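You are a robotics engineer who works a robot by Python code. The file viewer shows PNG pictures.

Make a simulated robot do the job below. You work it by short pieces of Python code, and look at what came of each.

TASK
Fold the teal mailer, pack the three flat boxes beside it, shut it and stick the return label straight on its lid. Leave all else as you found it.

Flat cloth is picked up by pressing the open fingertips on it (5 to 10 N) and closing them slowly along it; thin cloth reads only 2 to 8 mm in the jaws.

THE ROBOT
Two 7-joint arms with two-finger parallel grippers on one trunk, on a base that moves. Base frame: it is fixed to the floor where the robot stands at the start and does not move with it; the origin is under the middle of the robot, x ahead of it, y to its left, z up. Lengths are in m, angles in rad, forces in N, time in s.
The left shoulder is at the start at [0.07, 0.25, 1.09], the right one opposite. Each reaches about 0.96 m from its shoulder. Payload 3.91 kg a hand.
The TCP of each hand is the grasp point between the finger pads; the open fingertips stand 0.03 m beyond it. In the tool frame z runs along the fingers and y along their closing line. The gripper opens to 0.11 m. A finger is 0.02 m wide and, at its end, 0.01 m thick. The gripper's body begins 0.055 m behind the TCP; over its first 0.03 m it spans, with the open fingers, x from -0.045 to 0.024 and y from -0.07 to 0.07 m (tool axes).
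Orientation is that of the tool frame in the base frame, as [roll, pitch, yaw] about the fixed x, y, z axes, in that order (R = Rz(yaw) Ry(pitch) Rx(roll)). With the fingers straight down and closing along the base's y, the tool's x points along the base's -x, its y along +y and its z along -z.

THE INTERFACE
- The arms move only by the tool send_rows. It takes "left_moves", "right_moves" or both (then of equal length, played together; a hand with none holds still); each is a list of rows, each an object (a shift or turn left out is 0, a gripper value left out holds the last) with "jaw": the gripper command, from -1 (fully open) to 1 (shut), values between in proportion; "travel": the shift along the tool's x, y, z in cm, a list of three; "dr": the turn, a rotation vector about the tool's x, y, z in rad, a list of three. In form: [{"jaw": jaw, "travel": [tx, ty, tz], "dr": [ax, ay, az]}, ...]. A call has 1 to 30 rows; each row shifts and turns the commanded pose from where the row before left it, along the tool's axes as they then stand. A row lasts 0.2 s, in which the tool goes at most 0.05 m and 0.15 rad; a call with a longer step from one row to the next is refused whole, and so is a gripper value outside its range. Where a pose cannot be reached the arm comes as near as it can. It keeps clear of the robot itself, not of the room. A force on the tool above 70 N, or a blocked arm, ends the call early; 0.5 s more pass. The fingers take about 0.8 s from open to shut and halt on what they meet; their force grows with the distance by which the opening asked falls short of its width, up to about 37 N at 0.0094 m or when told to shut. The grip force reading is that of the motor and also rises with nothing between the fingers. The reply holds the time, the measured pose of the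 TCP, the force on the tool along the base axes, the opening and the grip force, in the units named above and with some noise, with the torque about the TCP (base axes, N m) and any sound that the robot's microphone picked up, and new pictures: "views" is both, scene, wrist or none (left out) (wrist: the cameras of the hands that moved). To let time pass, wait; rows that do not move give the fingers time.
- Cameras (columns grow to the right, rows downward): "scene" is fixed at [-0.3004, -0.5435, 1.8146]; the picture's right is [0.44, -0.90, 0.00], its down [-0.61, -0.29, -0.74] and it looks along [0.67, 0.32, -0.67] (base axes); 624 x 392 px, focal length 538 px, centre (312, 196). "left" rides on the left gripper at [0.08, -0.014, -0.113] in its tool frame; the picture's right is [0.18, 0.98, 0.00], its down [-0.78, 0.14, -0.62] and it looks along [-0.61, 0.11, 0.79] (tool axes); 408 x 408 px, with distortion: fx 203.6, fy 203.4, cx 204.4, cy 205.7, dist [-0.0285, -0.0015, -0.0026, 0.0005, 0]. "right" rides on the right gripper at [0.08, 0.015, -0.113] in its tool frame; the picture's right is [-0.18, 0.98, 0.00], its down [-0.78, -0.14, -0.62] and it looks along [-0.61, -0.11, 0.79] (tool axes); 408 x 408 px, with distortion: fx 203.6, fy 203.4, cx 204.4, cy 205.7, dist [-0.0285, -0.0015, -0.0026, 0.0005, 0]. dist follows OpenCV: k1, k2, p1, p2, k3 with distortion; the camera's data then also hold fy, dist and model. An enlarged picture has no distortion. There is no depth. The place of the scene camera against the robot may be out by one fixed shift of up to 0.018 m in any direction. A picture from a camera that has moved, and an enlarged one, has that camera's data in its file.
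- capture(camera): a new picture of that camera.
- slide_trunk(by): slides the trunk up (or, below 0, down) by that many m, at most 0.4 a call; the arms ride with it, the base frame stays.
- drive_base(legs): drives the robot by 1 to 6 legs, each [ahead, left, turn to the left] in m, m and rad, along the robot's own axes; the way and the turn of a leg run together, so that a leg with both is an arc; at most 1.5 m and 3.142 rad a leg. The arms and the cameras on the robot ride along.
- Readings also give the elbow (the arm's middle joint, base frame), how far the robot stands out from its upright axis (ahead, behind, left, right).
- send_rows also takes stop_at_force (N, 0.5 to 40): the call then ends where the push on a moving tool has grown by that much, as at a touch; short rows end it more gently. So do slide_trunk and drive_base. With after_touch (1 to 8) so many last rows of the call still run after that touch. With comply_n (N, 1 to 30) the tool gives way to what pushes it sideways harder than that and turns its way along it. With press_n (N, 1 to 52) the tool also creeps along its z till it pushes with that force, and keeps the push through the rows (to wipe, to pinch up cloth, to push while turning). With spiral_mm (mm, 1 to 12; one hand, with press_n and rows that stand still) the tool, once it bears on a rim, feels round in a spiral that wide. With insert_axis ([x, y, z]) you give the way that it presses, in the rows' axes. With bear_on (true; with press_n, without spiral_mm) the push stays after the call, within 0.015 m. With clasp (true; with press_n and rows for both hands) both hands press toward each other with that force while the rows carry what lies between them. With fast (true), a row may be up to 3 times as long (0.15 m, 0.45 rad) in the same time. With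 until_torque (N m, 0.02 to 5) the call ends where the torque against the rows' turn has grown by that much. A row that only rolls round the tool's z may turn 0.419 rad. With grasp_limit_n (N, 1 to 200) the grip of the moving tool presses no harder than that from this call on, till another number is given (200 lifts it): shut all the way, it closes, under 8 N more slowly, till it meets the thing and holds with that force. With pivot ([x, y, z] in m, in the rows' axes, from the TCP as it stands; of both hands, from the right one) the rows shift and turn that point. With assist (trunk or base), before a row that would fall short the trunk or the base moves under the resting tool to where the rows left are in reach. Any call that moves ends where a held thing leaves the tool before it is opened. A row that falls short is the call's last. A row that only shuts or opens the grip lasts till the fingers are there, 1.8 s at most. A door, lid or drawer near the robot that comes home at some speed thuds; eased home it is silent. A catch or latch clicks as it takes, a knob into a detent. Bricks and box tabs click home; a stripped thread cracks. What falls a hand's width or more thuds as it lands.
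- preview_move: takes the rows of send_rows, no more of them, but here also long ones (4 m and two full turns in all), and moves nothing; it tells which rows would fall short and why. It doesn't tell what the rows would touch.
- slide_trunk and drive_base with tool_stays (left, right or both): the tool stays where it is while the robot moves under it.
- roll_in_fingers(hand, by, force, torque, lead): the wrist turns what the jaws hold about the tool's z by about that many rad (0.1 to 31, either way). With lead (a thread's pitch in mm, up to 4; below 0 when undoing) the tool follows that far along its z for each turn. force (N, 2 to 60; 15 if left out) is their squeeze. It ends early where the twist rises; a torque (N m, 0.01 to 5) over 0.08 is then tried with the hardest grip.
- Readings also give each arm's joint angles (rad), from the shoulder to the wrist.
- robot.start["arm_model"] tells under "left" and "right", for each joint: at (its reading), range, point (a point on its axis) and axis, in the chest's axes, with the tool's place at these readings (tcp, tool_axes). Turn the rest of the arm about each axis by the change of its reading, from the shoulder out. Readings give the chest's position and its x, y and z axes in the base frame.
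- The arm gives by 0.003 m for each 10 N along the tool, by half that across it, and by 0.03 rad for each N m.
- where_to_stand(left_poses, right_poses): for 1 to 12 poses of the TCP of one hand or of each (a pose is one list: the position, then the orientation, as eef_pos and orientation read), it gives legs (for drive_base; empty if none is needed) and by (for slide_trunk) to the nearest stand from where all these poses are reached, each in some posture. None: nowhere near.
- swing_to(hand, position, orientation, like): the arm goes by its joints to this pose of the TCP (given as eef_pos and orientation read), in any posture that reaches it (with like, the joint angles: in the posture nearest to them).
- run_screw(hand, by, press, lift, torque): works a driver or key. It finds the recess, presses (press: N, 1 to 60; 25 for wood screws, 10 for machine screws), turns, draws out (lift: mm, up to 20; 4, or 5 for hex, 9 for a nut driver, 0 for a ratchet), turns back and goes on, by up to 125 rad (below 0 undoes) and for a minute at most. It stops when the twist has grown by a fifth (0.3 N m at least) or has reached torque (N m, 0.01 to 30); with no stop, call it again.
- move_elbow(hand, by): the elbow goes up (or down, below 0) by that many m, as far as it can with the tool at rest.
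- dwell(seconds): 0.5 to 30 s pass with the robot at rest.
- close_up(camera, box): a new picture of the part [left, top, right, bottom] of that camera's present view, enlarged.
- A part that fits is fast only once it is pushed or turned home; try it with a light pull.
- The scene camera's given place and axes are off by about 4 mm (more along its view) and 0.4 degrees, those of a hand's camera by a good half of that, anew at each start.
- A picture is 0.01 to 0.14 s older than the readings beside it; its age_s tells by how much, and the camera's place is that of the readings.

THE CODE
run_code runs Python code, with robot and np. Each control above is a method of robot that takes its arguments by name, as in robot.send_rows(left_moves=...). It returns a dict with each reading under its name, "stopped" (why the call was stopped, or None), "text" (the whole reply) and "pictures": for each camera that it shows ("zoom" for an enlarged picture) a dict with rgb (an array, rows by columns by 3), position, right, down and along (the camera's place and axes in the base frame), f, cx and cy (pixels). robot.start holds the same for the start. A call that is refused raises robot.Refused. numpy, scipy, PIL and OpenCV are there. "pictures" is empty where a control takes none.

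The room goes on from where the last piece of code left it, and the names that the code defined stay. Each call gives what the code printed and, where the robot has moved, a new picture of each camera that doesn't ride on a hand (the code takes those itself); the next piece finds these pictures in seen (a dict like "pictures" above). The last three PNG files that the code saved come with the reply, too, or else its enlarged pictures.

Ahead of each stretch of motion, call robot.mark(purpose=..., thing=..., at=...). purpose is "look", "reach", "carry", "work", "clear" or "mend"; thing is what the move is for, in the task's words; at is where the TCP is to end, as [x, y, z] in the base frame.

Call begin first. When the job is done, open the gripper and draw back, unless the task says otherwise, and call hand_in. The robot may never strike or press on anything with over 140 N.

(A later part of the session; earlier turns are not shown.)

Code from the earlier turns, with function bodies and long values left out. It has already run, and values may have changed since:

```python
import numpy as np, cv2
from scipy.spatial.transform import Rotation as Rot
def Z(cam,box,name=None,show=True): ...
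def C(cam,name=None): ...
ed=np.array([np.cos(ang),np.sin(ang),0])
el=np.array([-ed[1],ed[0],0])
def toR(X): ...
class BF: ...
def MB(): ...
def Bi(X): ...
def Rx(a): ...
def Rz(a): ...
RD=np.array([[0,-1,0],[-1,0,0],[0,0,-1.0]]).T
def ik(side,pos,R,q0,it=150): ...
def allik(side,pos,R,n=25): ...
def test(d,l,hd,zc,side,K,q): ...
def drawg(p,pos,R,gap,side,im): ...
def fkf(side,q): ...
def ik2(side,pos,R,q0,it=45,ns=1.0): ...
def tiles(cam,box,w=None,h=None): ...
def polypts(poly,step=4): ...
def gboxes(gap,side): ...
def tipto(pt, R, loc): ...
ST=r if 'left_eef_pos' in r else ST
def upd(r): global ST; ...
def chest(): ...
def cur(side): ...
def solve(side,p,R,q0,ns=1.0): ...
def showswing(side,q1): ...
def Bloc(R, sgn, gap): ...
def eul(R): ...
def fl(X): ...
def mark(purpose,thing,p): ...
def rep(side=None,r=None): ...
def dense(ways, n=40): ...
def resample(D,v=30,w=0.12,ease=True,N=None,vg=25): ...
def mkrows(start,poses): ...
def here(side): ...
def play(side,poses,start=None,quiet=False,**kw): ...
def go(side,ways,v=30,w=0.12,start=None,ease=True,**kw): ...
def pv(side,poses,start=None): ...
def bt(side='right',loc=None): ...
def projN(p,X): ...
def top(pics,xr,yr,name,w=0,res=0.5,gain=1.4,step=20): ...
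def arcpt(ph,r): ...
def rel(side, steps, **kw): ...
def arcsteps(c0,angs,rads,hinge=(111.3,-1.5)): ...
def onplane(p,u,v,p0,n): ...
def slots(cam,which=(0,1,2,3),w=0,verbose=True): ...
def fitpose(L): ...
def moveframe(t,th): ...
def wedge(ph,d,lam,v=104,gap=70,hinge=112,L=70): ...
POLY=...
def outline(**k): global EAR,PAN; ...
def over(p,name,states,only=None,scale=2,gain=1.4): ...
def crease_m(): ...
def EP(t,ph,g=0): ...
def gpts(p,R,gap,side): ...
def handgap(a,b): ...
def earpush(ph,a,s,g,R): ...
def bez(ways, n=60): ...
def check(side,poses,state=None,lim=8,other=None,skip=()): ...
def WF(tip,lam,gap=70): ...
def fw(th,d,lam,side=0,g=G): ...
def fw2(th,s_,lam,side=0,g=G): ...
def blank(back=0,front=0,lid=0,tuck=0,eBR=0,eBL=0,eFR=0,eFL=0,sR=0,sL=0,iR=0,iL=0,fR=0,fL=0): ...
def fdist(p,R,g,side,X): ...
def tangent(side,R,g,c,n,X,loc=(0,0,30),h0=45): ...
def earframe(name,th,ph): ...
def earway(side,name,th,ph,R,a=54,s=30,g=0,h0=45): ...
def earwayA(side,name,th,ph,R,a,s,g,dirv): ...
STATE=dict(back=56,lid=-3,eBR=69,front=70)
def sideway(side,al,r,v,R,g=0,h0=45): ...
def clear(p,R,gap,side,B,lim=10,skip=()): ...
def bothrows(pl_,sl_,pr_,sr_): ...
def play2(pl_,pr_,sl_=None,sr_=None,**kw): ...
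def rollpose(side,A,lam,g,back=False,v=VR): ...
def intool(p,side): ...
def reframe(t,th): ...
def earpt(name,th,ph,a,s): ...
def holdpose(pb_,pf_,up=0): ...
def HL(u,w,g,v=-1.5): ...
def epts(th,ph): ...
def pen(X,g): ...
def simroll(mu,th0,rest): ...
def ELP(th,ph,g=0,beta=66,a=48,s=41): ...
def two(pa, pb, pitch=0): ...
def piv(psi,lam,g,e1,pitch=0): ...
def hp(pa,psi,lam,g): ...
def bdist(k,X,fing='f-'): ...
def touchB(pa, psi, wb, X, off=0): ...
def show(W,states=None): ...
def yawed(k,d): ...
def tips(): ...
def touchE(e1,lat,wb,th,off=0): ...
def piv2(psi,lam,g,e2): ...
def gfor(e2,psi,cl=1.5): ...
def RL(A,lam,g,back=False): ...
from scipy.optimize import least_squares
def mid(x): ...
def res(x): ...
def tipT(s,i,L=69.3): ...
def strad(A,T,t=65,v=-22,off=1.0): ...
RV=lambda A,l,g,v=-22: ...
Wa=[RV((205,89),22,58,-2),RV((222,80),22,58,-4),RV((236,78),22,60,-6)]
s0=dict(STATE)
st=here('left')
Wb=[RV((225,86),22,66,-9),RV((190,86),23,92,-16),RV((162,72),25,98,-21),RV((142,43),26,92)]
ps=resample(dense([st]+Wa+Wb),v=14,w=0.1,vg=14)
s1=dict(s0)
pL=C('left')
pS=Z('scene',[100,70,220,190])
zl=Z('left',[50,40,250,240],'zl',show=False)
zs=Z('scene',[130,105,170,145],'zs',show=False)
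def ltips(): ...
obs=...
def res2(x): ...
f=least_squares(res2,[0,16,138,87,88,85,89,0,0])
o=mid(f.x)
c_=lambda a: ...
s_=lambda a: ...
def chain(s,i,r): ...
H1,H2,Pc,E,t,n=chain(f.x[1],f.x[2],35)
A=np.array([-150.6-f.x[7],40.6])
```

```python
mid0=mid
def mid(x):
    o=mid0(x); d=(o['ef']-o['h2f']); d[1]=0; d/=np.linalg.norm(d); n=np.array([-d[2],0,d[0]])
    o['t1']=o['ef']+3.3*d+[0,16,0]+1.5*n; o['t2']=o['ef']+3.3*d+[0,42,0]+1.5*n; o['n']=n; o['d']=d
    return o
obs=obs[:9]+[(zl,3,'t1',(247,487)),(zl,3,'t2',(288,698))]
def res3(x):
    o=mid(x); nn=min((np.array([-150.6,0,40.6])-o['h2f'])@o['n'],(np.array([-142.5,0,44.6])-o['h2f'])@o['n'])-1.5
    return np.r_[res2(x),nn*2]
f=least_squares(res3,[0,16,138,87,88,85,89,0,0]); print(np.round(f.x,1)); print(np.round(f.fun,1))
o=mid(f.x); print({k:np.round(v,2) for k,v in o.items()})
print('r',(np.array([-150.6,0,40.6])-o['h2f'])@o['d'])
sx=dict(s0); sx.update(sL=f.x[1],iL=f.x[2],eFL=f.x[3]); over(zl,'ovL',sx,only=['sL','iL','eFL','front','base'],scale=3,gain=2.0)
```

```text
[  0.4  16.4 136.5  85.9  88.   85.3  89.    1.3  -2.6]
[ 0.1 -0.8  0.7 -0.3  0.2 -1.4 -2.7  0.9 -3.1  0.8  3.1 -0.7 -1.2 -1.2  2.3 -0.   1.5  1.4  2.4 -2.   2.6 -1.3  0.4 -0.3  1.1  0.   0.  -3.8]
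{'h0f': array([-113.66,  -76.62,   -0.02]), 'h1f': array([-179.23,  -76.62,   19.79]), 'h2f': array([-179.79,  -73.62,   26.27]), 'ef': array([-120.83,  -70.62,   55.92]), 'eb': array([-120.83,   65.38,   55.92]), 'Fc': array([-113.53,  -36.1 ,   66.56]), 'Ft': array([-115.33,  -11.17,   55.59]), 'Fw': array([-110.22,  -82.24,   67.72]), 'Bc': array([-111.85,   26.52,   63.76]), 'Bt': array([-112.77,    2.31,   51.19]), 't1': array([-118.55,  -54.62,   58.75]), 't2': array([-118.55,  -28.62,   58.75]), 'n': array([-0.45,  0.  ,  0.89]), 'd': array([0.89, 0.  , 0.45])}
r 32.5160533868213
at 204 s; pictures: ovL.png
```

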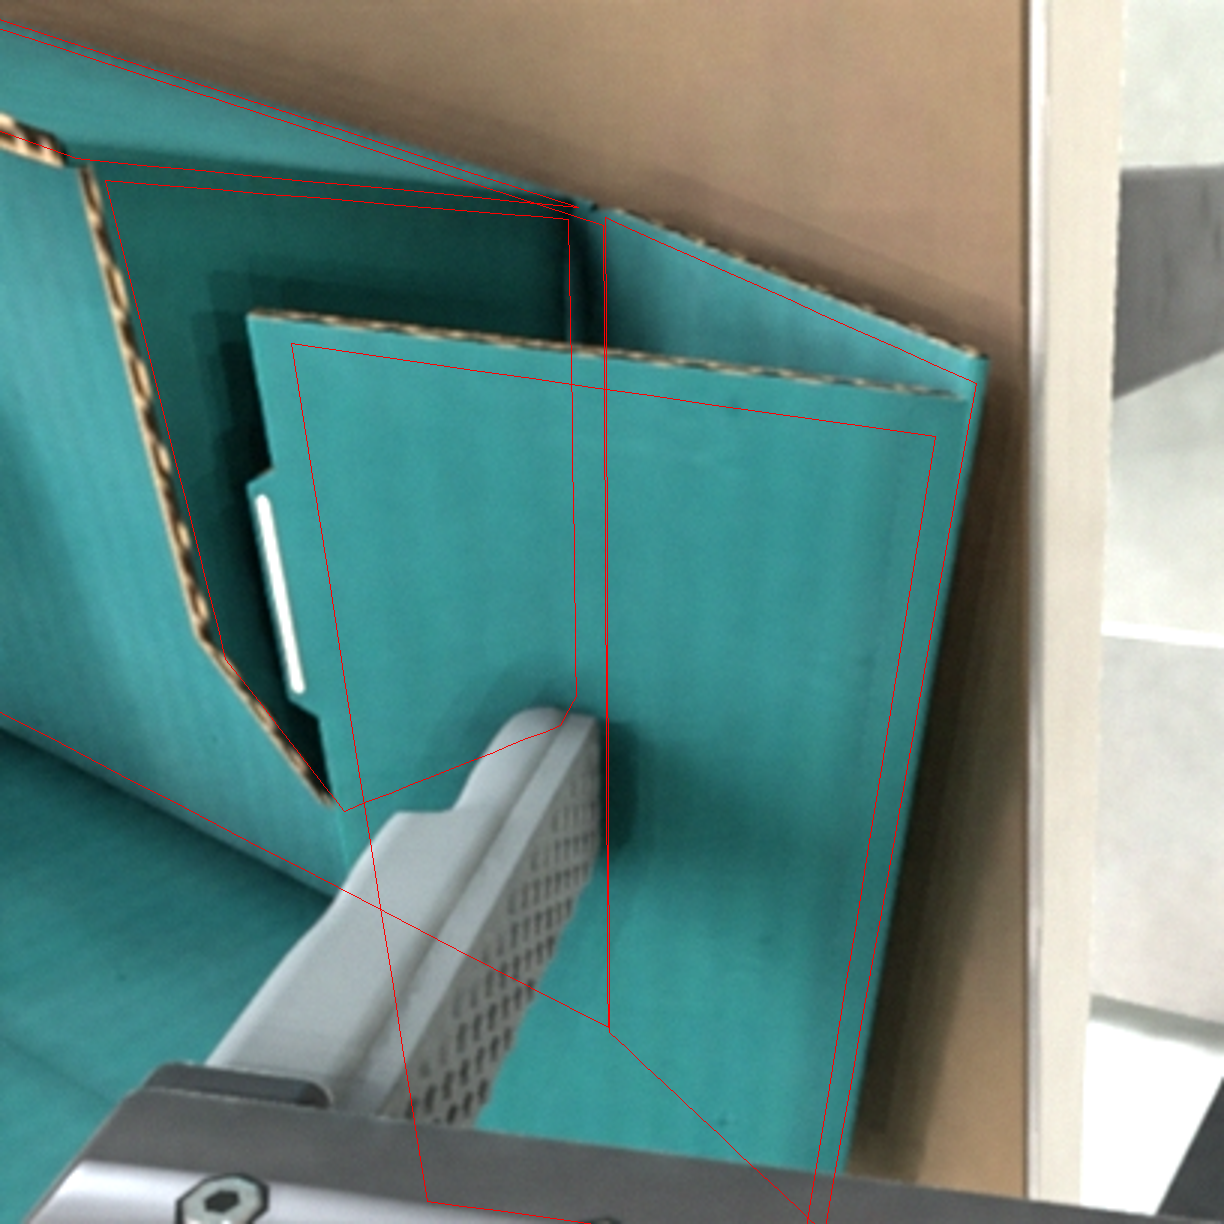

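```python
from scipy.optimize import fsolve,brentq
pp,RR=cur('left'); gg=ST['left_finger_gap']*1000; A0=pp+RR@[0,-gg/2,30]
r0=33; si=fsolve(lambda x:chain(x[0],x[1],r0)[2]-A0[[0,2]],[16,138]); print(si)
def iQ(s,m=2.0):
    def g(i):
        H1,H2,Pc,E,t,n=chain(s,i,r0); return (np.array([-113.5,66+m])-H2)@n+1.5
    return brentq(g,80,150)
def LP(A,lam,g,v): return rollpose('left',(-A[0],A[1]),lam,g,False,v=v)
def gapB(A,lam,v,s,i,cl):
    B=blank(sL=s,iL=i); X=np.vstack([B['sL'],B['iL']])
    for g in np.arange(100,8,-0.25):
        p,R,_=LP(A,lam,g,v); b=np.array(gboxes(g,'left')['f+'],float); b[2,0]=-55; Y=(X-p)@R
        if np.linalg.norm(np.maximum(np.maximum(b[:,0]-Y,Y-b[:,1]),0),axis=1).min()-1.5<cl: return g
    return None
vv=A0[1]+2.5; plan=[(20,132,26,84),(24,126,26,75),(29,None,26,66),(36,None,26,58),(45,None,27,52)]
W=[];sts=[]
for s,i,lam,g in plan:
    i=i or iQ(s); Pc=chain(s,i,r0)[2]; W.append(LP(Pc,lam,g,vv)); sx=dict(s0); sx.update(sL=s,iL=i,eFL=88,eBL=88); sts.append(sx)
    print(s,'i %.1f'%i,np.round(Pc,1),'gapB',gapB(Pc,lam,vv,s,i,0),clear(*W[-1],'left',blank(**sx),10))
st=(pp,RR,gg); ps=resample(dense([st]+W),v=7,w=0.08,vg=7); print(len(ps)); r=robot.preview_move(left_moves=mkrows(st,ps)); print(r['text'])
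assert 'every row' in r['text']
mark('work','left side wall of the teal mailer',ps[-1][0])
r=play('left',ps,st); rep('right'); ltips()
pL=C('left'); zl=Z('left',[50,40,290,280],'zl',show=False); over(zl,'ovL',sts[-1],only=['sL','iL','eFL','front','base'],scale=3,gain=2.0)
pS=Z('scene',[120,90,190,160]); over(pS,'ovS',sts[-1],only=['sL','iL','eFL','front','base'])
```

```text
[ 18.11   138.8549]
20 i 132.0 [-151.4   45.2] gapB 33.75 ['f-/iL -2']
24 i 126.0 [-150.1   50.7] gapB 33.5 ['f-/iL -2']
29 i 123.8 [-146.1   54.6] gapB 33.75 ['f-/iL -2']
36 i 120.5 [-140.    59.7] gapB 33.75 ['f-/iL -2']
45 i 116.4 [-131.2   65.2] gapB 39.25 ['f-/eFL 7', 'f-/iL -2']
9
every row is in reach
left p [-166.1  -21.6   77.9] z [ 0.455  0.046 -0.889] y [-0.89   0.003 -0.456] gap 52.0 g 1 F [-1.  -0.9  2.3] M [-0.06 -0.09 -0.02] elb [0.21 0.89 1.11] q [ 1.28  0.86 -1.46  1.33  1.89 -1.34  0.01]
stopped: None ['clock: 206.1', "left joints allow a turn about the tool's z of: [2.967, -3.316]"]
right p [111.3 -43.5  36.8] z [-0.005  0.007 -1.   ] y [-1.     0.002  0.005] gap 8.8 g 37 F [-0.7  0.  10.5] M [ 0.04 -0.25  0.05] elb [0.39 0.08 0.98] q [ 1.    0.15 -1.29  1.59  0.99 -1.73  1.68]
stopped: None ['clock: 206.1', "left joints allow a turn about the tool's z of: [2.967, -3.316]"]
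A pad [-129.3  -20.3   63.1] A back [-121.3  -20.3   67.2] B [-175.6  -20.1   39.4] lam 27.1
at 206 s; pictures: scene, ovL.png, ovS.png
```

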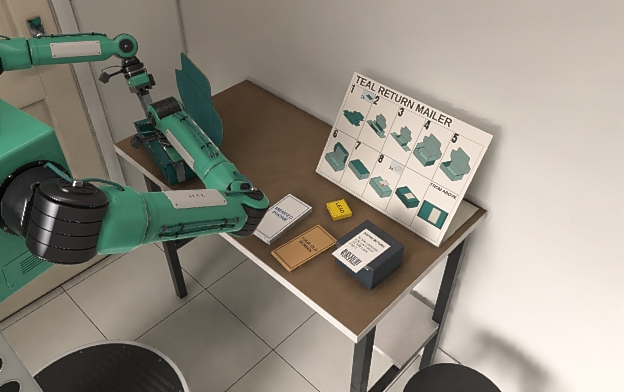

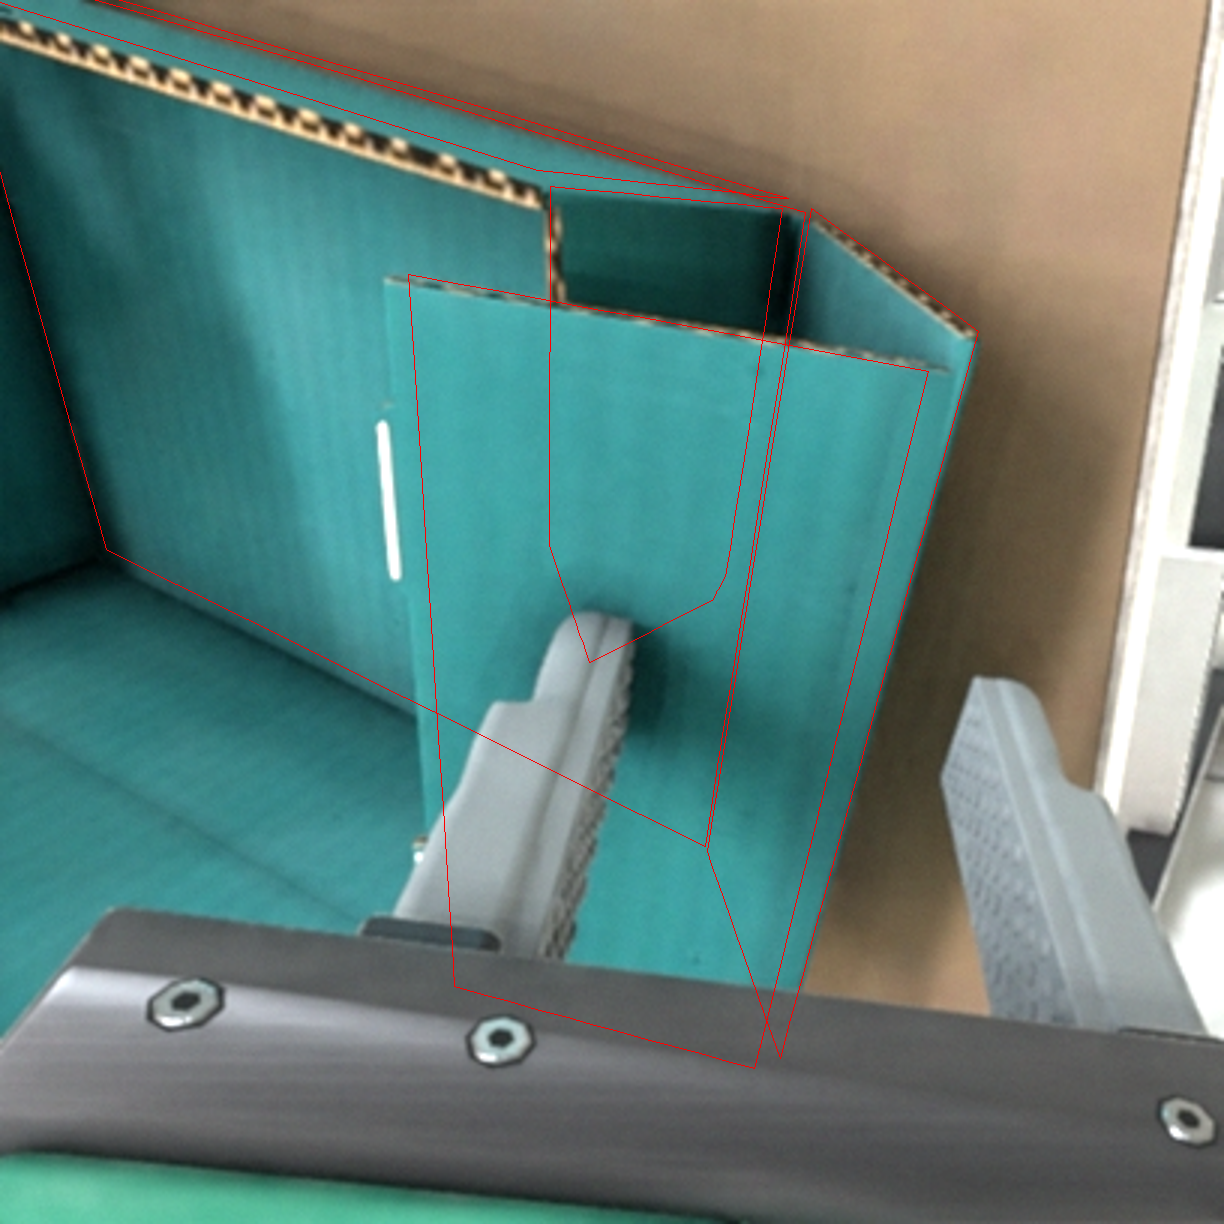

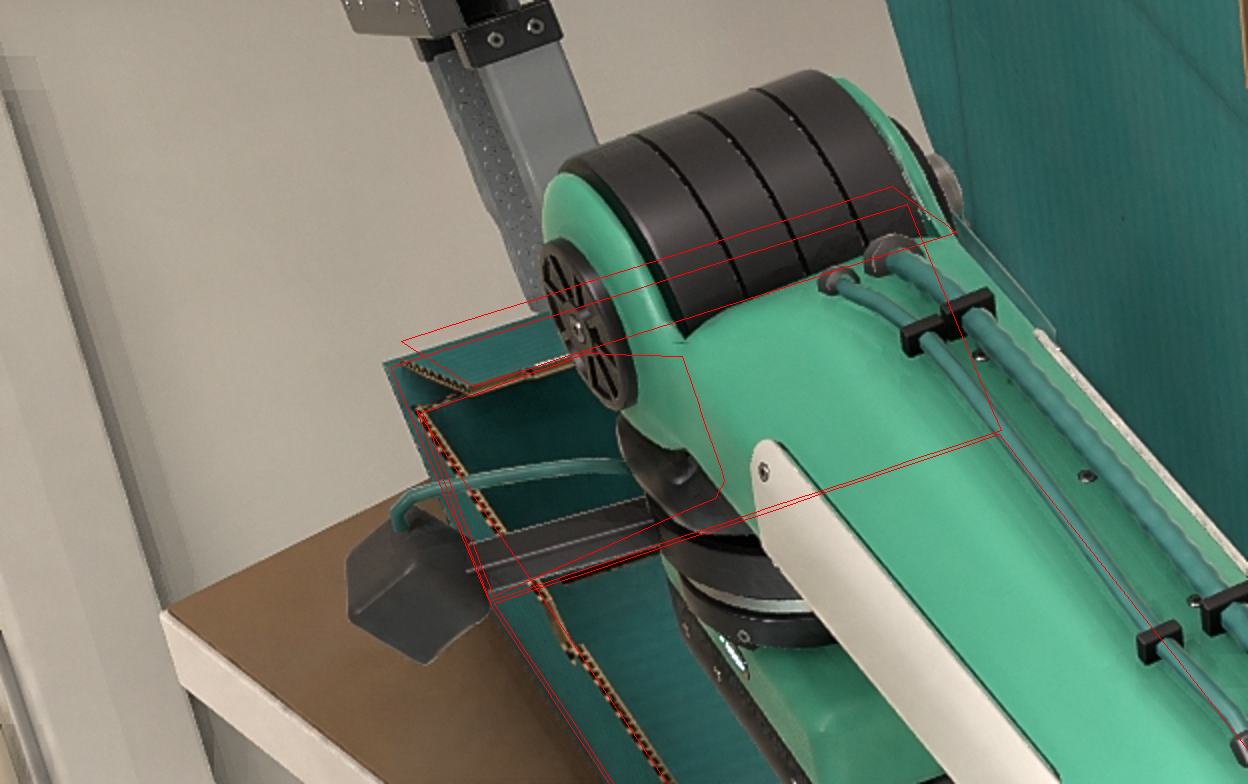

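```python
pp,RR=cur('left'); gg=ST['left_finger_gap']*1000; vv=-20.8
r0=35
def chainB(s,i,A,lam,cl):
    # gap at which pad B is cl from the knee / outer face (mid-plane model)
    H1,H2,Pc,E,t,n=chain(s,i,30); y=np.array([-c_(lam),-s_(lam)]); z=np.array([s_(lam),-c_(lam)]); H0=np.array([-115,-1.5])
    pts=np.array([H0+(H1-H0)*f_ for f_ in np.linspace(0,1,70)]+[H2]); d=pts-A; ok=d@z<=0
    return (d[ok]@y).max()+1.5+cl
W=[];sts=[]
for s,i,rr,lam,cl in[(55,None,35,27,3),(65,108.5,35,25,1),(75,107,35.5,21,0.7),(83,108,36,17,0.7),(89.5,112,37,13,0.7),(90,123,39.5,10,1),(90,137,43,6.5,1),(90,152,47,3,1),(90,164,49.5,0.5,1)]:
    i=i or iQ(s,3); Pc=chain(s,i,rr)[2]+[-0.4,0]; g=chainB(s,i,Pc+[0.4,0],lam,cl); W.append(LP(Pc,lam,g,vv)); sx=dict(s0); sx.update(sL=s,iL=i,eFL=90,eBL=90); sts.append(sx)
    k=W[-1]; print(s,'i %.1f'%i,np.round(Pc,1),'g %.1f'%g,'B',np.round(k[0]+k[1]@[0,g/2,30],1),clear(*k,'left',blank(**sx),5),'hg %.0f'%handgap(k,here('right')))
st=(pp,RR,gg); ps=resample(dense([st]+W),v=7,w=0.07,vg=6); print(len(ps)); r=robot.preview_move(left_moves=mkrows(st,ps)); print(r['text'])
assert 'every row' in r['text']
mark('work','left inner wall of the teal mailer',ps[-1][0])
r=play('left',ps,st); rep('right'); ltips()
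pL=C('left'); zl=Z('left',[80,40,320,280],'zl',show=False); over(zl,'ovL',sts[-1],only=['sL','iL','eFL','front','base','slot'],scale=3,gain=2.0)
pS=Z('scene',[130,95,200,165]); over(pS,'ovS',sts[-1],only=['sL','iL','eFL','front','base'])
```

```text
55 i 110.7 [-118.9   70.8] g 43.8 B [-157.9  -20.8   51. ] ['f+/sL 2', 'f-/iL -2'] hg 165
65 i 108.5 [-106.6   71.7] g 41.4 B [-144.1  -20.8   54.2] ['f+/sL 0', 'f-/iL -1'] hg 153
75 i 107.0 [-93.6  70. ] g 42.0 B [-132.8  -20.8   55. ] ['f+/sL 0', 'f-/iL -1'] hg 140
83 i 108.0 [-83.4  65.5] g 42.8 B [-124.3  -20.8   53. ] ['f+/sL 0', 'f-/iL -1'] hg 129
89.5 i 112.0 [-75.7  58.5] g 43.2 B [-117.8  -20.8   48.8] ['f+/eFL 4', 'f+/sL -1', 'f-/iL -1'] hg 115
90 i 123.0 [-75.7  49.8] g 42.7 B [-117.8  -20.8   42.4] ['f+/eFL 4', 'f+/sL 1', 'f-/iL -2'] hg 110
90 i 137.0 [-78.9  39. ] g 39.2 B [-117.8  -20.8   34.5] ['f+/eFL 4', 'f+/sL 0', 'f-/iL -0', 'F+/sL 3'] hg 106
90 i 152.0 [-85.7  27.8] g 32.2 B [-117.9  -20.8   26.1] ['f+/eFL 4', 'f+/sL 0', 'f-/iL -2', 'F+/sL 1'] hg 104
90 i 164.0 [-93.9  20.7] g 24.0 B [-117.9  -20.8   20.5] ['f+/eFL 4', 'f+/sL -0', 'f-/iL -2', 'F+/eFL 4', 'F+/sL 0'] hg 104
16
every row is in reach
left p [-106.9  -22.7   53.9] z [ 0.009  0.057 -0.998] y [-1.     0.002 -0.009] gap 24.3 g 2 F [3.  0.3 3.8] M [-0.04 -0.17 -0.04] elb [0.24 0.88 1.13] q [ 1.37  0.78 -1.66  1.61  1.4  -1.3   0.48]
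stopped: None ['clock: 209.5', "left joints allow a turn about the tool's z of: [3.491, -2.443]"]
right p [111.7 -43.5  36.8] z [-0.006  0.006 -1.   ] y [-1.    -0.     0.006] gap 8.8 g 37 F [-0.7 -0.6 10.3] M [ 0.09 -0.25 -0.05] elb [0.39 0.08 0.98] q [ 1.    0.15 -1.29  1.58  0.99 -1.73  1.68]
stopped: None ['clock: 209.5', "left joints allow a turn about the tool's z of: [3.491, -2.443]"]
A pad [-94.5 -21.   24.1] A back [-85.5 -21.1  24.2] B [-118.8  -21.    23.9] lam 0.5
at 210 s; pictures: scene, ovL.png, ovS.png
```

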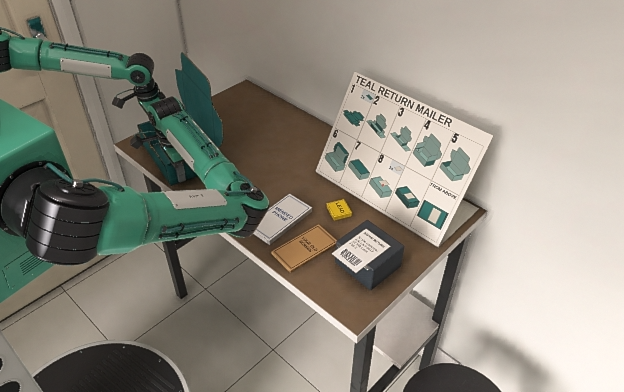

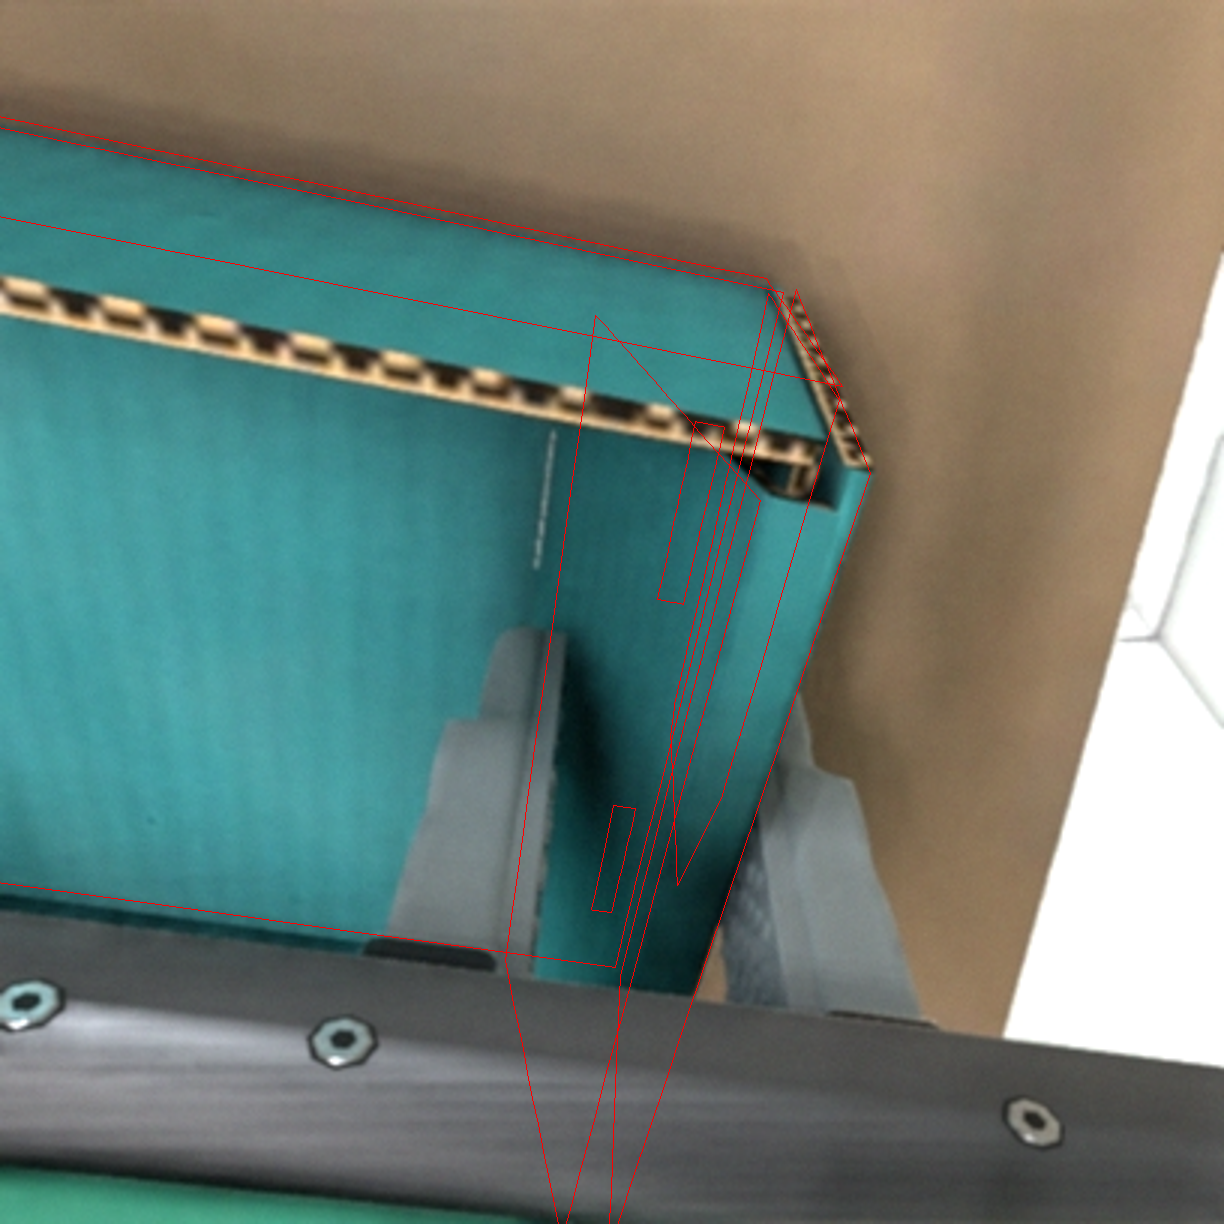

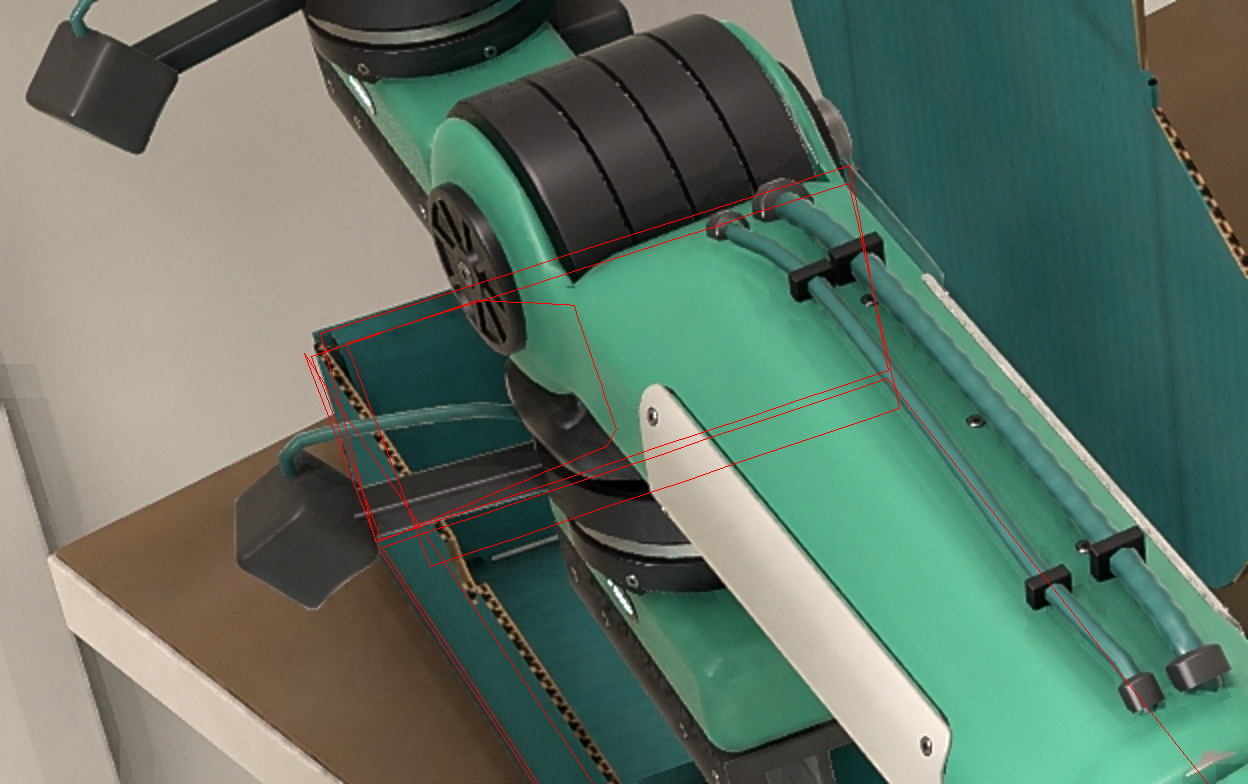

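```python
pp,RR=cur('left'); st=(pp,RR,24.3)
ps=[(pp+[-1.2,0,-1.0],RR,19),(pp+[-2.8,0,-0.7],RR,12),(pp+[-4.4,0,0.3],RR,5),(pp+[-5.6,0,1.0],RR,0),(pp+[-5.8,0,1.0],RR,0)]
mark('work','left inner wall of the teal mailer',ps[-1][0]+[0,0,-9])
r=play('left',ps,st); ltips()
R=cur('left')[1]
rows=[{'jaw':1.0,'travel':fl(R.T@np.array([0,0,-d])/10)} for d in(1,2,2.5,2.5,2.5,2,1.5,0)]
r=upd(robot.send_rows(left_moves=rows,grasp_limit_n=8)); rep(); ltips()
zl=Z('left',[175,90,275,190],'zl',show=False); over(zl,'ovL',sts[-1],only=['none'],scale=2,gain=2.0)
```

```text
left p [-113.1  -21.5   54.3] z [ 0.004  0.056 -0.998] y [-1.     0.003 -0.004] gap 8.5 g 37 F [ 1.3 -1.   7.5] M [-0.15  0.11  0.09] elb [0.24 0.88 1.13] q [ 1.37  0.79 -1.65  1.6   1.4  -1.3   0.47]
stopped: None ['clock: 211.2', "left joints allow a turn about the tool's z of: [3.491, -2.443]"]
A pad [-108.7  -19.8   24.4] A back [-99.7 -19.9  24.4] B [-117.2  -19.8   24.4] lam 0.2
left p [-112.4  -20.3   42.7] z [ 0.003  0.062 -0.998] y [-1.     0.002 -0.003] gap 9.8 g 8 F [-1.   1.2  8.5] M [-0.   -0.04  0.02] elb [0.24 0.88 1.13] q [ 1.38  0.78 -1.69  1.6   1.4  -1.27  0.47]
right p [111.6 -43.5  36.8] z [-0.006  0.006 -1.   ] y [-1.    -0.     0.006] gap 8.8 g 37 F [ 0.5 -0.6 10.3] M [ 0.1  -0.24 -0.04] elb [0.39 0.08 0.98] q [ 1.    0.15 -1.28  1.59  1.   -1.74  1.68]
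stopped: None ['clock: 212.8', "left joints allow a turn about the tool's z of: [3.491, -2.618]", 'heard: click, click']
A pad [-107.4  -18.4   12.8] A back [-98.4 -18.5  12.8] B [-117.2  -18.4   12.8] lam 0.1
at 213 s; pictures: scene, ovL.png
```

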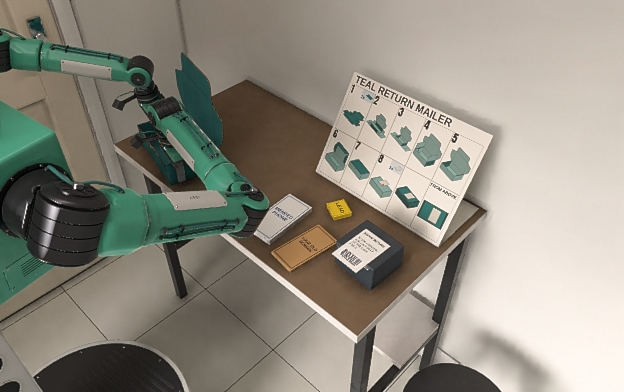

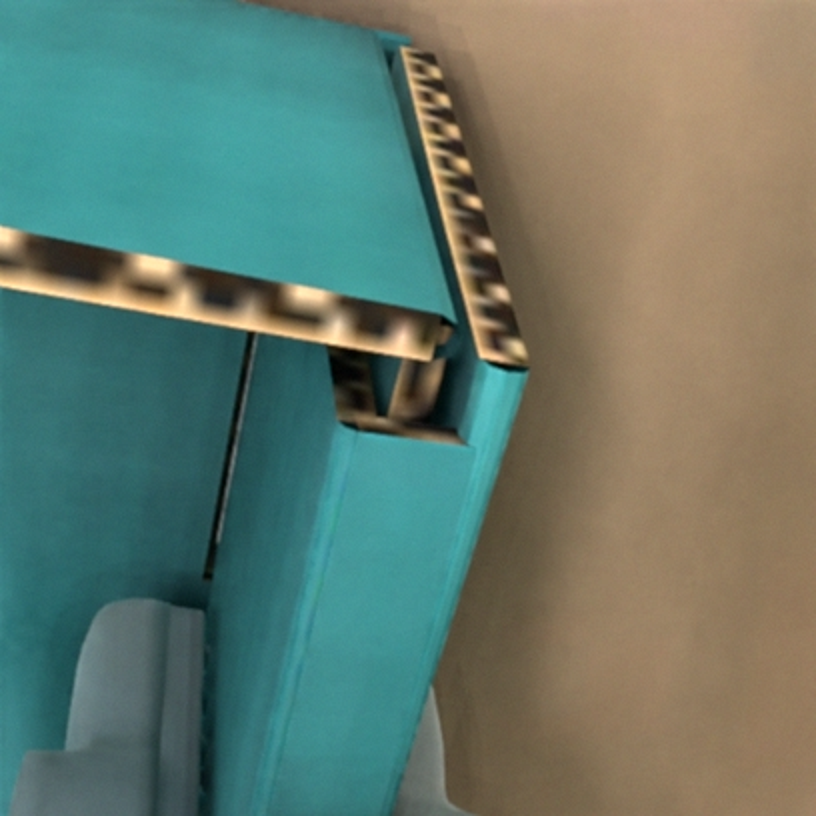

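```python
STATE.update(sL=90,iL=180,sR=90,iR=180,eFL=90,eBL=90,eFR=90,eBR=90,front=88,back=89,lid=0)
print({k:v for k,v in POLY.items() if k in('flap','tuck','lid','wall')})
def lidpt(u,s,t,beta):  # t: toward the inside of the lid
    return np.array([u,74,66.5])+Rx(beta)@np.array([0,-t,s])
def flappose(side,phi,beta,lean,s=100,t=42,g=0):
    m=1 if side=='right' else -1
    Rf=Rz(m*(90-phi))@Rx(10)@RD; p=lidpt(m*(104+t*c_(phi)),s,t*s_(phi),beta)
    return (p,Rx(lean)@Rf,g)
O0,eu0,ev0=BF.O.copy(),BF.eu.copy(),BF.ev.copy()
def setframe(d,l,yaw):
    BF.O=np.array(d*ed+l*el); BF.O[2]=O0[2]; BF.ev=Rz(yaw)@ed; BF.eu=Rz(yaw)@(-el)
print(ed,el,toR(chest()[0]))
for cand in[(0.533,0.541,-14.2),(0.57,0.52,-10),(0.57,0.48,0),(0.57,0.42,0),(0.60,0.42,0),(0.57,0.40,7),(0.57,0.42,-10)]:
    setframe(*cand); print(cand)
    for side in('right','left'):
        q=np.array(ST[side+'_joint angles']); out=[]
        for ph,be,le in[(0,0,0),(45,0,0),(90,0,0),(90,25,15),(90,48,25),(90,48,48)]:
            k=flappose(side,ph,be,le); q,e,el_=solve(side,k[0],k[1],q); out.append((q.copy(),e,el_))
        for j in(0,2,4,5): print('  ',side,j,np.round(out[j][0],2),'%.3f'%out[j][1],np.round(out[j][2],2))
BF.O,BF.eu,BF.ev=O0.copy(),eu0.copy(),ev0.copy()
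```

```text
{'wall': [(-112, 0), (112, 0), (112, 68), (-112, 68)], 'lid': [(-105, 0), (105, 0), (105, 144), (-105, 144)], 'flap': [(0, 2), (15, 6), (35, 23), (59, 63), (59, 117), (0, 138)], 'tuck': [(-100, 0), (100, 0), (100, 48), (85, 62), (-85, 62), (-100, 48)]}
[ 0.9527 -0.3039  0.    ] [0.3039 0.9527 0.    ] [-0.0484  0.3192  1.1863]
(0.533, 0.541, -14.2)
   right 0 [ 1.58  0.38 -1.66  1.55  1.59 -1.3  -0.03] 0.000 [0.44 0.   1.19]
   right 2 [ 1.69  0.17 -1.8   1.54  1.52 -1.4   1.74] 0.000 [0.45 0.08 1.23]
   right 4 [ 1.58  0.05 -1.91  1.75  1.   -1.56  2.18] 0.000 [0.45 0.13 1.19]
   right 5 [ 1.57 -0.07 -2.06  1.76  0.72 -1.79  2.34] 0.000 [0.44 0.18 1.18]
   left 0 [ 1.6   0.58 -1.7   1.12  1.81 -1.45 -1.43] 0.000 [0.3  0.82 1.19]
   left 2 [ 1.6   0.72 -1.69  1.56  1.51 -1.32  0.47] 0.000 [0.26 0.87 1.19]
   left 4 [ 1.19  1.   -1.44  1.94  0.93 -0.97  0.7 ] 0.000 [0.16 0.93 1.1 ]
   left 5 [ 0.9   1.07 -1.27  2.02  0.36 -0.67  0.99] 0.000 [0.11 0.94 1.06]
(0.57, 0.52, -10)
   right 0 [ 1.57  0.37 -1.65  1.39  1.63 -1.32 -0.26] 0.000 [0.44 0.   1.19]
   right 2 [ 1.66  0.21 -1.78  1.44  1.51 -1.39  1.55] 0.000 [0.45 0.07 1.22]
   right 4 [ 1.54  0.16 -1.87  1.73  0.92 -1.5   2.  ] 0.000 [0.45 0.09 1.17]
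   right 5 [ 1.49  0.08 -1.97  1.77  0.53 -1.73  2.15] 0.000 [0.45 0.12 1.15]
   left 0 [ 1.58  0.5  -1.69  0.99  1.81 -1.45 -1.4 ] 0.000 [0.32 0.8  1.19]
   left 2 [ 1.6   0.63 -1.69  1.45  1.52 -1.32  0.52] 0.000 [0.29 0.84 1.19]
   left 4 [ 1.23  0.9  -1.47  1.88  0.89 -1.02  0.81] 0.000 [0.19 0.91 1.1 ]
   left 5 [ 0.96  0.97 -1.31  1.97  0.31 -0.78  1.08] 0.000 [0.14 0.92 1.05]
(0.57, 0.48, 0)
   right 0 [ 1.56  0.4  -1.64  1.31  1.68 -1.35 -0.55] 0.000 [ 0.44 -0.01  1.18]
   right 2 [ 1.65  0.3  -1.76  1.47  1.49 -1.36  1.31] 0.000 [0.45 0.03 1.21]
   right 4 [ 1.48  0.34 -1.8   1.84  0.8  -1.43  1.77] 0.000 [0.44 0.02 1.15]
   right 5 [ 1.29  0.34 -1.76  1.91  0.23 -1.63  1.81] 0.000 [0.43 0.02 1.08]
   left 0 [ 1.58  0.55 -1.68  1.17  1.77 -1.4  -1.1 ] 0.000 [0.31 0.81 1.19]
   left 2 [ 1.62  0.61 -1.72  1.53  1.49 -1.33  0.81] 0.000 [0.3  0.83 1.2 ]
   left 4 [ 1.29  0.82 -1.56  1.96  0.76 -1.18  1.17] 0.000 [0.23 0.89 1.1 ]
   left 5 [ 1.01  0.86 -1.41  2.05  0.15 -1.1   1.34] 0.000 [0.18 0.9  1.04]
(0.57, 0.42, 0)
   right 0 [ 1.57  0.53 -1.64  1.39  1.68 -1.35 -0.6 ] 0.000 [ 0.42 -0.06  1.18]
   right 2 [ 1.65  0.44 -1.77  1.58  1.48 -1.36  1.28] 0.000 [ 0.43 -0.02  1.21]
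   right 4 [ 1.46  0.5  -1.79  1.95  0.76 -1.42  1.73] 0.000 [ 0.43 -0.05  1.14]
   right 5 [ 1.21  0.5  -1.69  2.02  0.15 -1.6   1.74] 0.000 [ 0.4  -0.05  1.06]
   left 0 [ 1.58  0.47 -1.68  1.19  1.76 -1.39 -1.  ] 0.000 [0.33 0.79 1.19]
   left 2 [ 1.63  0.5  -1.73  1.52  1.49 -1.33  0.91] 0.000 [0.32 0.8  1.2 ]
   left 4 [ 1.33  0.68 -1.62  1.95  0.74 -1.24  1.29] 0.000 [0.27 0.85 1.11]
   left 5 [ 1.05  0.72 -1.48  2.04  0.12 -1.22  1.4 ] 0.000 [0.22 0.86 1.03]
(0.6, 0.42, 0)
   right 0 [ 1.56  0.48 -1.63  1.26  1.69 -1.36 -0.68] 0.000 [ 0.43 -0.04  1.18]
   right 2 [ 1.64  0.42 -1.75  1.47  1.49 -1.36  1.2 ] 0.000 [ 0.44 -0.01  1.21]
   right 4 [ 1.44  0.5  -1.75  1.86  0.77 -1.38  1.65] 0.000 [ 0.43 -0.04  1.14]
   right 5 [ 1.2   0.51 -1.65  1.94  0.16 -1.54  1.68] 0.000 [ 0.4  -0.05  1.06]
   left 0 [ 1.57  0.4  -1.67  1.03  1.77 -1.41 -1.08] 0.000 [0.34 0.76 1.18]
   left 2 [ 1.61  0.45 -1.72  1.39  1.5  -1.34  0.84] 0.000 [0.33 0.78 1.2 ]
   left 4 [ 1.33  0.65 -1.6   1.85  0.76 -1.21  1.23] 0.000 [0.28 0.84 1.11]
   left 5 [ 1.07  0.69 -1.46  1.95  0.15 -1.17  1.37] 0.000 [0.24 0.85 1.03]
(0.57, 0.4, 7)
   right 0 [ 1.57  0.51 -1.65  1.31  1.71 -1.37 -0.79] 0.000 [ 0.43 -0.05  1.18]
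   right 2 [ 1.64  0.48 -1.75  1.56  1.48 -1.34  1.11] 0.000 [ 0.43 -0.04  1.21]
   right 4 [ 1.39  0.6  -1.71  1.96  0.72 -1.34  1.52] 0.000 [ 0.41 -0.08  1.12]
   right 5 [ 1.1   0.62 -1.56  2.05  0.1  -1.43  1.55] 0.000 [ 0.37 -0.1   1.04]
   left 0 [ 1.58  0.51 -1.67  1.3   1.73 -1.36 -0.8 ] 0.000 [0.32 0.8  1.19]
   left 2 [ 1.64  0.48 -1.75  1.56  1.48 -1.35  1.1 ] 0.000 [0.33 0.79 1.21]
   left 4 [ 1.39  0.6  -1.7   1.96  0.73 -1.34  1.51] 0.000 [0.29 0.83 1.12]
   left 5 [ 1.1   0.63 -1.56  2.05  0.1  -1.42  1.54] 0.000 [0.26 0.83 1.03]
(0.57, 0.42, -10)
   right 0 [ 1.57  0.6  -1.64  1.53  1.63 -1.33 -0.34] 0.000 [ 0.41 -0.08  1.18]
   right 2 [ 1.68  0.45 -1.79  1.64  1.48 -1.37  1.5 ] 0.000 [ 0.43 -0.03  1.22]
   right 4 [ 1.54  0.41 -1.88  1.94  0.84 -1.49  1.97] 0.000 [ 0.44 -0.01  1.17]
   right 5 [ 1.45  0.35 -1.96  1.99  0.39 -1.74  2.1 ] 0.000 [0.44 0.01 1.13]
   left 0 [ 1.58  0.38 -1.68  1.04  1.8  -1.43 -1.23] 0.000 [0.35 0.75 1.19]
   left 2 [ 1.61  0.47 -1.71  1.44  1.51 -1.32  0.69] 0.000 [0.33 0.78 1.2 ]
   left 4 [ 1.29  0.71 -1.55  1.89  0.8  -1.13  1.03] 0.000 [0.26 0.86 1.1 ]
   left 5 [ 1.02  0.77 -1.4   1.99  0.2  -0.99  1.21] 0.000 [0.21 0.87 1.03]
at 213 s; pictures: none, as the robot has not moved
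```

```python
pl0,Rl0=cur('left'); pr0,Rr0=cur('right')
Mo=MB().copy(); setframe(0.575,0.44,0); On,Mn=BF.O.copy(),MB().copy(); BF.O,BF.eu,BF.ev=O0.copy(),eu0.copy(),ev0.copy()
Rel=Mo.T@Mn; tn=Bi(On); print(np.round(tn,1),np.degrees(Rot.from_matrix(Rel).as_rotvec()))
stL=(pl0+[0,0,-2.5],Rl0,9.8); stR=(pr0+[0,0,-3],Rr0,0)
L=[(pl0+[0,0,-1],Rl0,22),(pl0+[0,0,6],Rl0,26),(pl0+[0,0,30],Rl0,26),(pl0+[0,0,60],Rl0,26),(pl0+[-3,-3,88],Rl0,26),(pl0+[-6,-6,102],Rl0,26)]
k1=(pr0+[0,0,-0.5],Rr0,0); k2=(tn+Rel@(pr0+[0,0,-0.5]),Rel@Rr0,0)
Rr=[stR,stR,(pr0+[0,0,-1.5],Rr0,0),k1]+resample(dense([k1,k2]),v=22,w=0.06)
L+= [L[-1]]*(len(Rr)-len(L)); print(len(L))
a,b=bothrows(L,stL,Rr,stR); print(robot.preview_move(left_moves=a,right_moves=b)['text'])
mark('carry','the folded teal mailer',k2[0])
r=play2(L,Rr,stL,stR,grasp_limit_n=200)
reframe(tn[:2],np.degrees(Rot.from_matrix(Rel).as_rotvec()[2])); rep()
pL=C('left'); over(pL,'ovL',STATE); pR=C('right'); over(pR,'ovR',STATE)
pS=Z('scene',[130,50,400,300]); over(pS,'ovS',STATE)
```

```text
[87.8 65.7  0. ] [ 0.      0.     14.1997]
12
every row is in reach
left p [-120.   -26.8  141.9] z [ 0.005  0.062 -0.998] y [-1.     0.002 -0.005] gap 25.8 g 0 F [-1.1  0.5  0.2] M [ 0.    0.01 -0.01] elb [0.23 0.89 1.17] q [ 1.52  0.84 -1.63  1.68  1.5  -1.42  0.47]
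right p [206.2  49.1  36. ] z [-0.009  0.005 -1.   ] y [-0.969 -0.246  0.008] gap 8.8 g 37 F [-2.2 -2.1  5.5] M [-0.12 -0.09  0.01] elb [ 0.39 -0.02  1.  ] q [ 1.04  0.4  -1.26  1.62  1.08 -1.66  1.24]
stopped: None ['clock: 215.7', "left joints allow a turn about the tool's z of: [3.316, -2.443]", "right joints allow a turn about the tool's z of: [2.094, -4.363]"]
left p [-224.1  -38.7  141.9] z [ 0.02   0.059 -0.998] y [-0.969  0.247 -0.005] gap 25.8 g 0 F [-1.   0.7  0.2] M [ 0.01  0.01 -0.01] elb [0.23 0.89 1.17] q [ 1.52  0.84 -1.63  1.68  1.5  -1.42  0.47]
right p [110.8 -45.1  36. ] z [-0.008  0.007 -1.   ] y [-1.    -0.     0.008] gap 8.8 g 37 F [-2.7 -1.5  5.5] M [-0.14 -0.06  0.01] elb [ 0.39 -0.02  1.  ] q [ 1.04  0.4  -1.26  1.62  1.08 -1.66  1.24]
stopped: None ['clock: 215.7', "left joints allow a turn about the tool's z of: [3.316, -2.443]", "right joints allow a turn about the tool's z of: [2.094, -4.363]"]
at 216 s; pictures: scene, ovL.png, ovR.png, ovS.png
```

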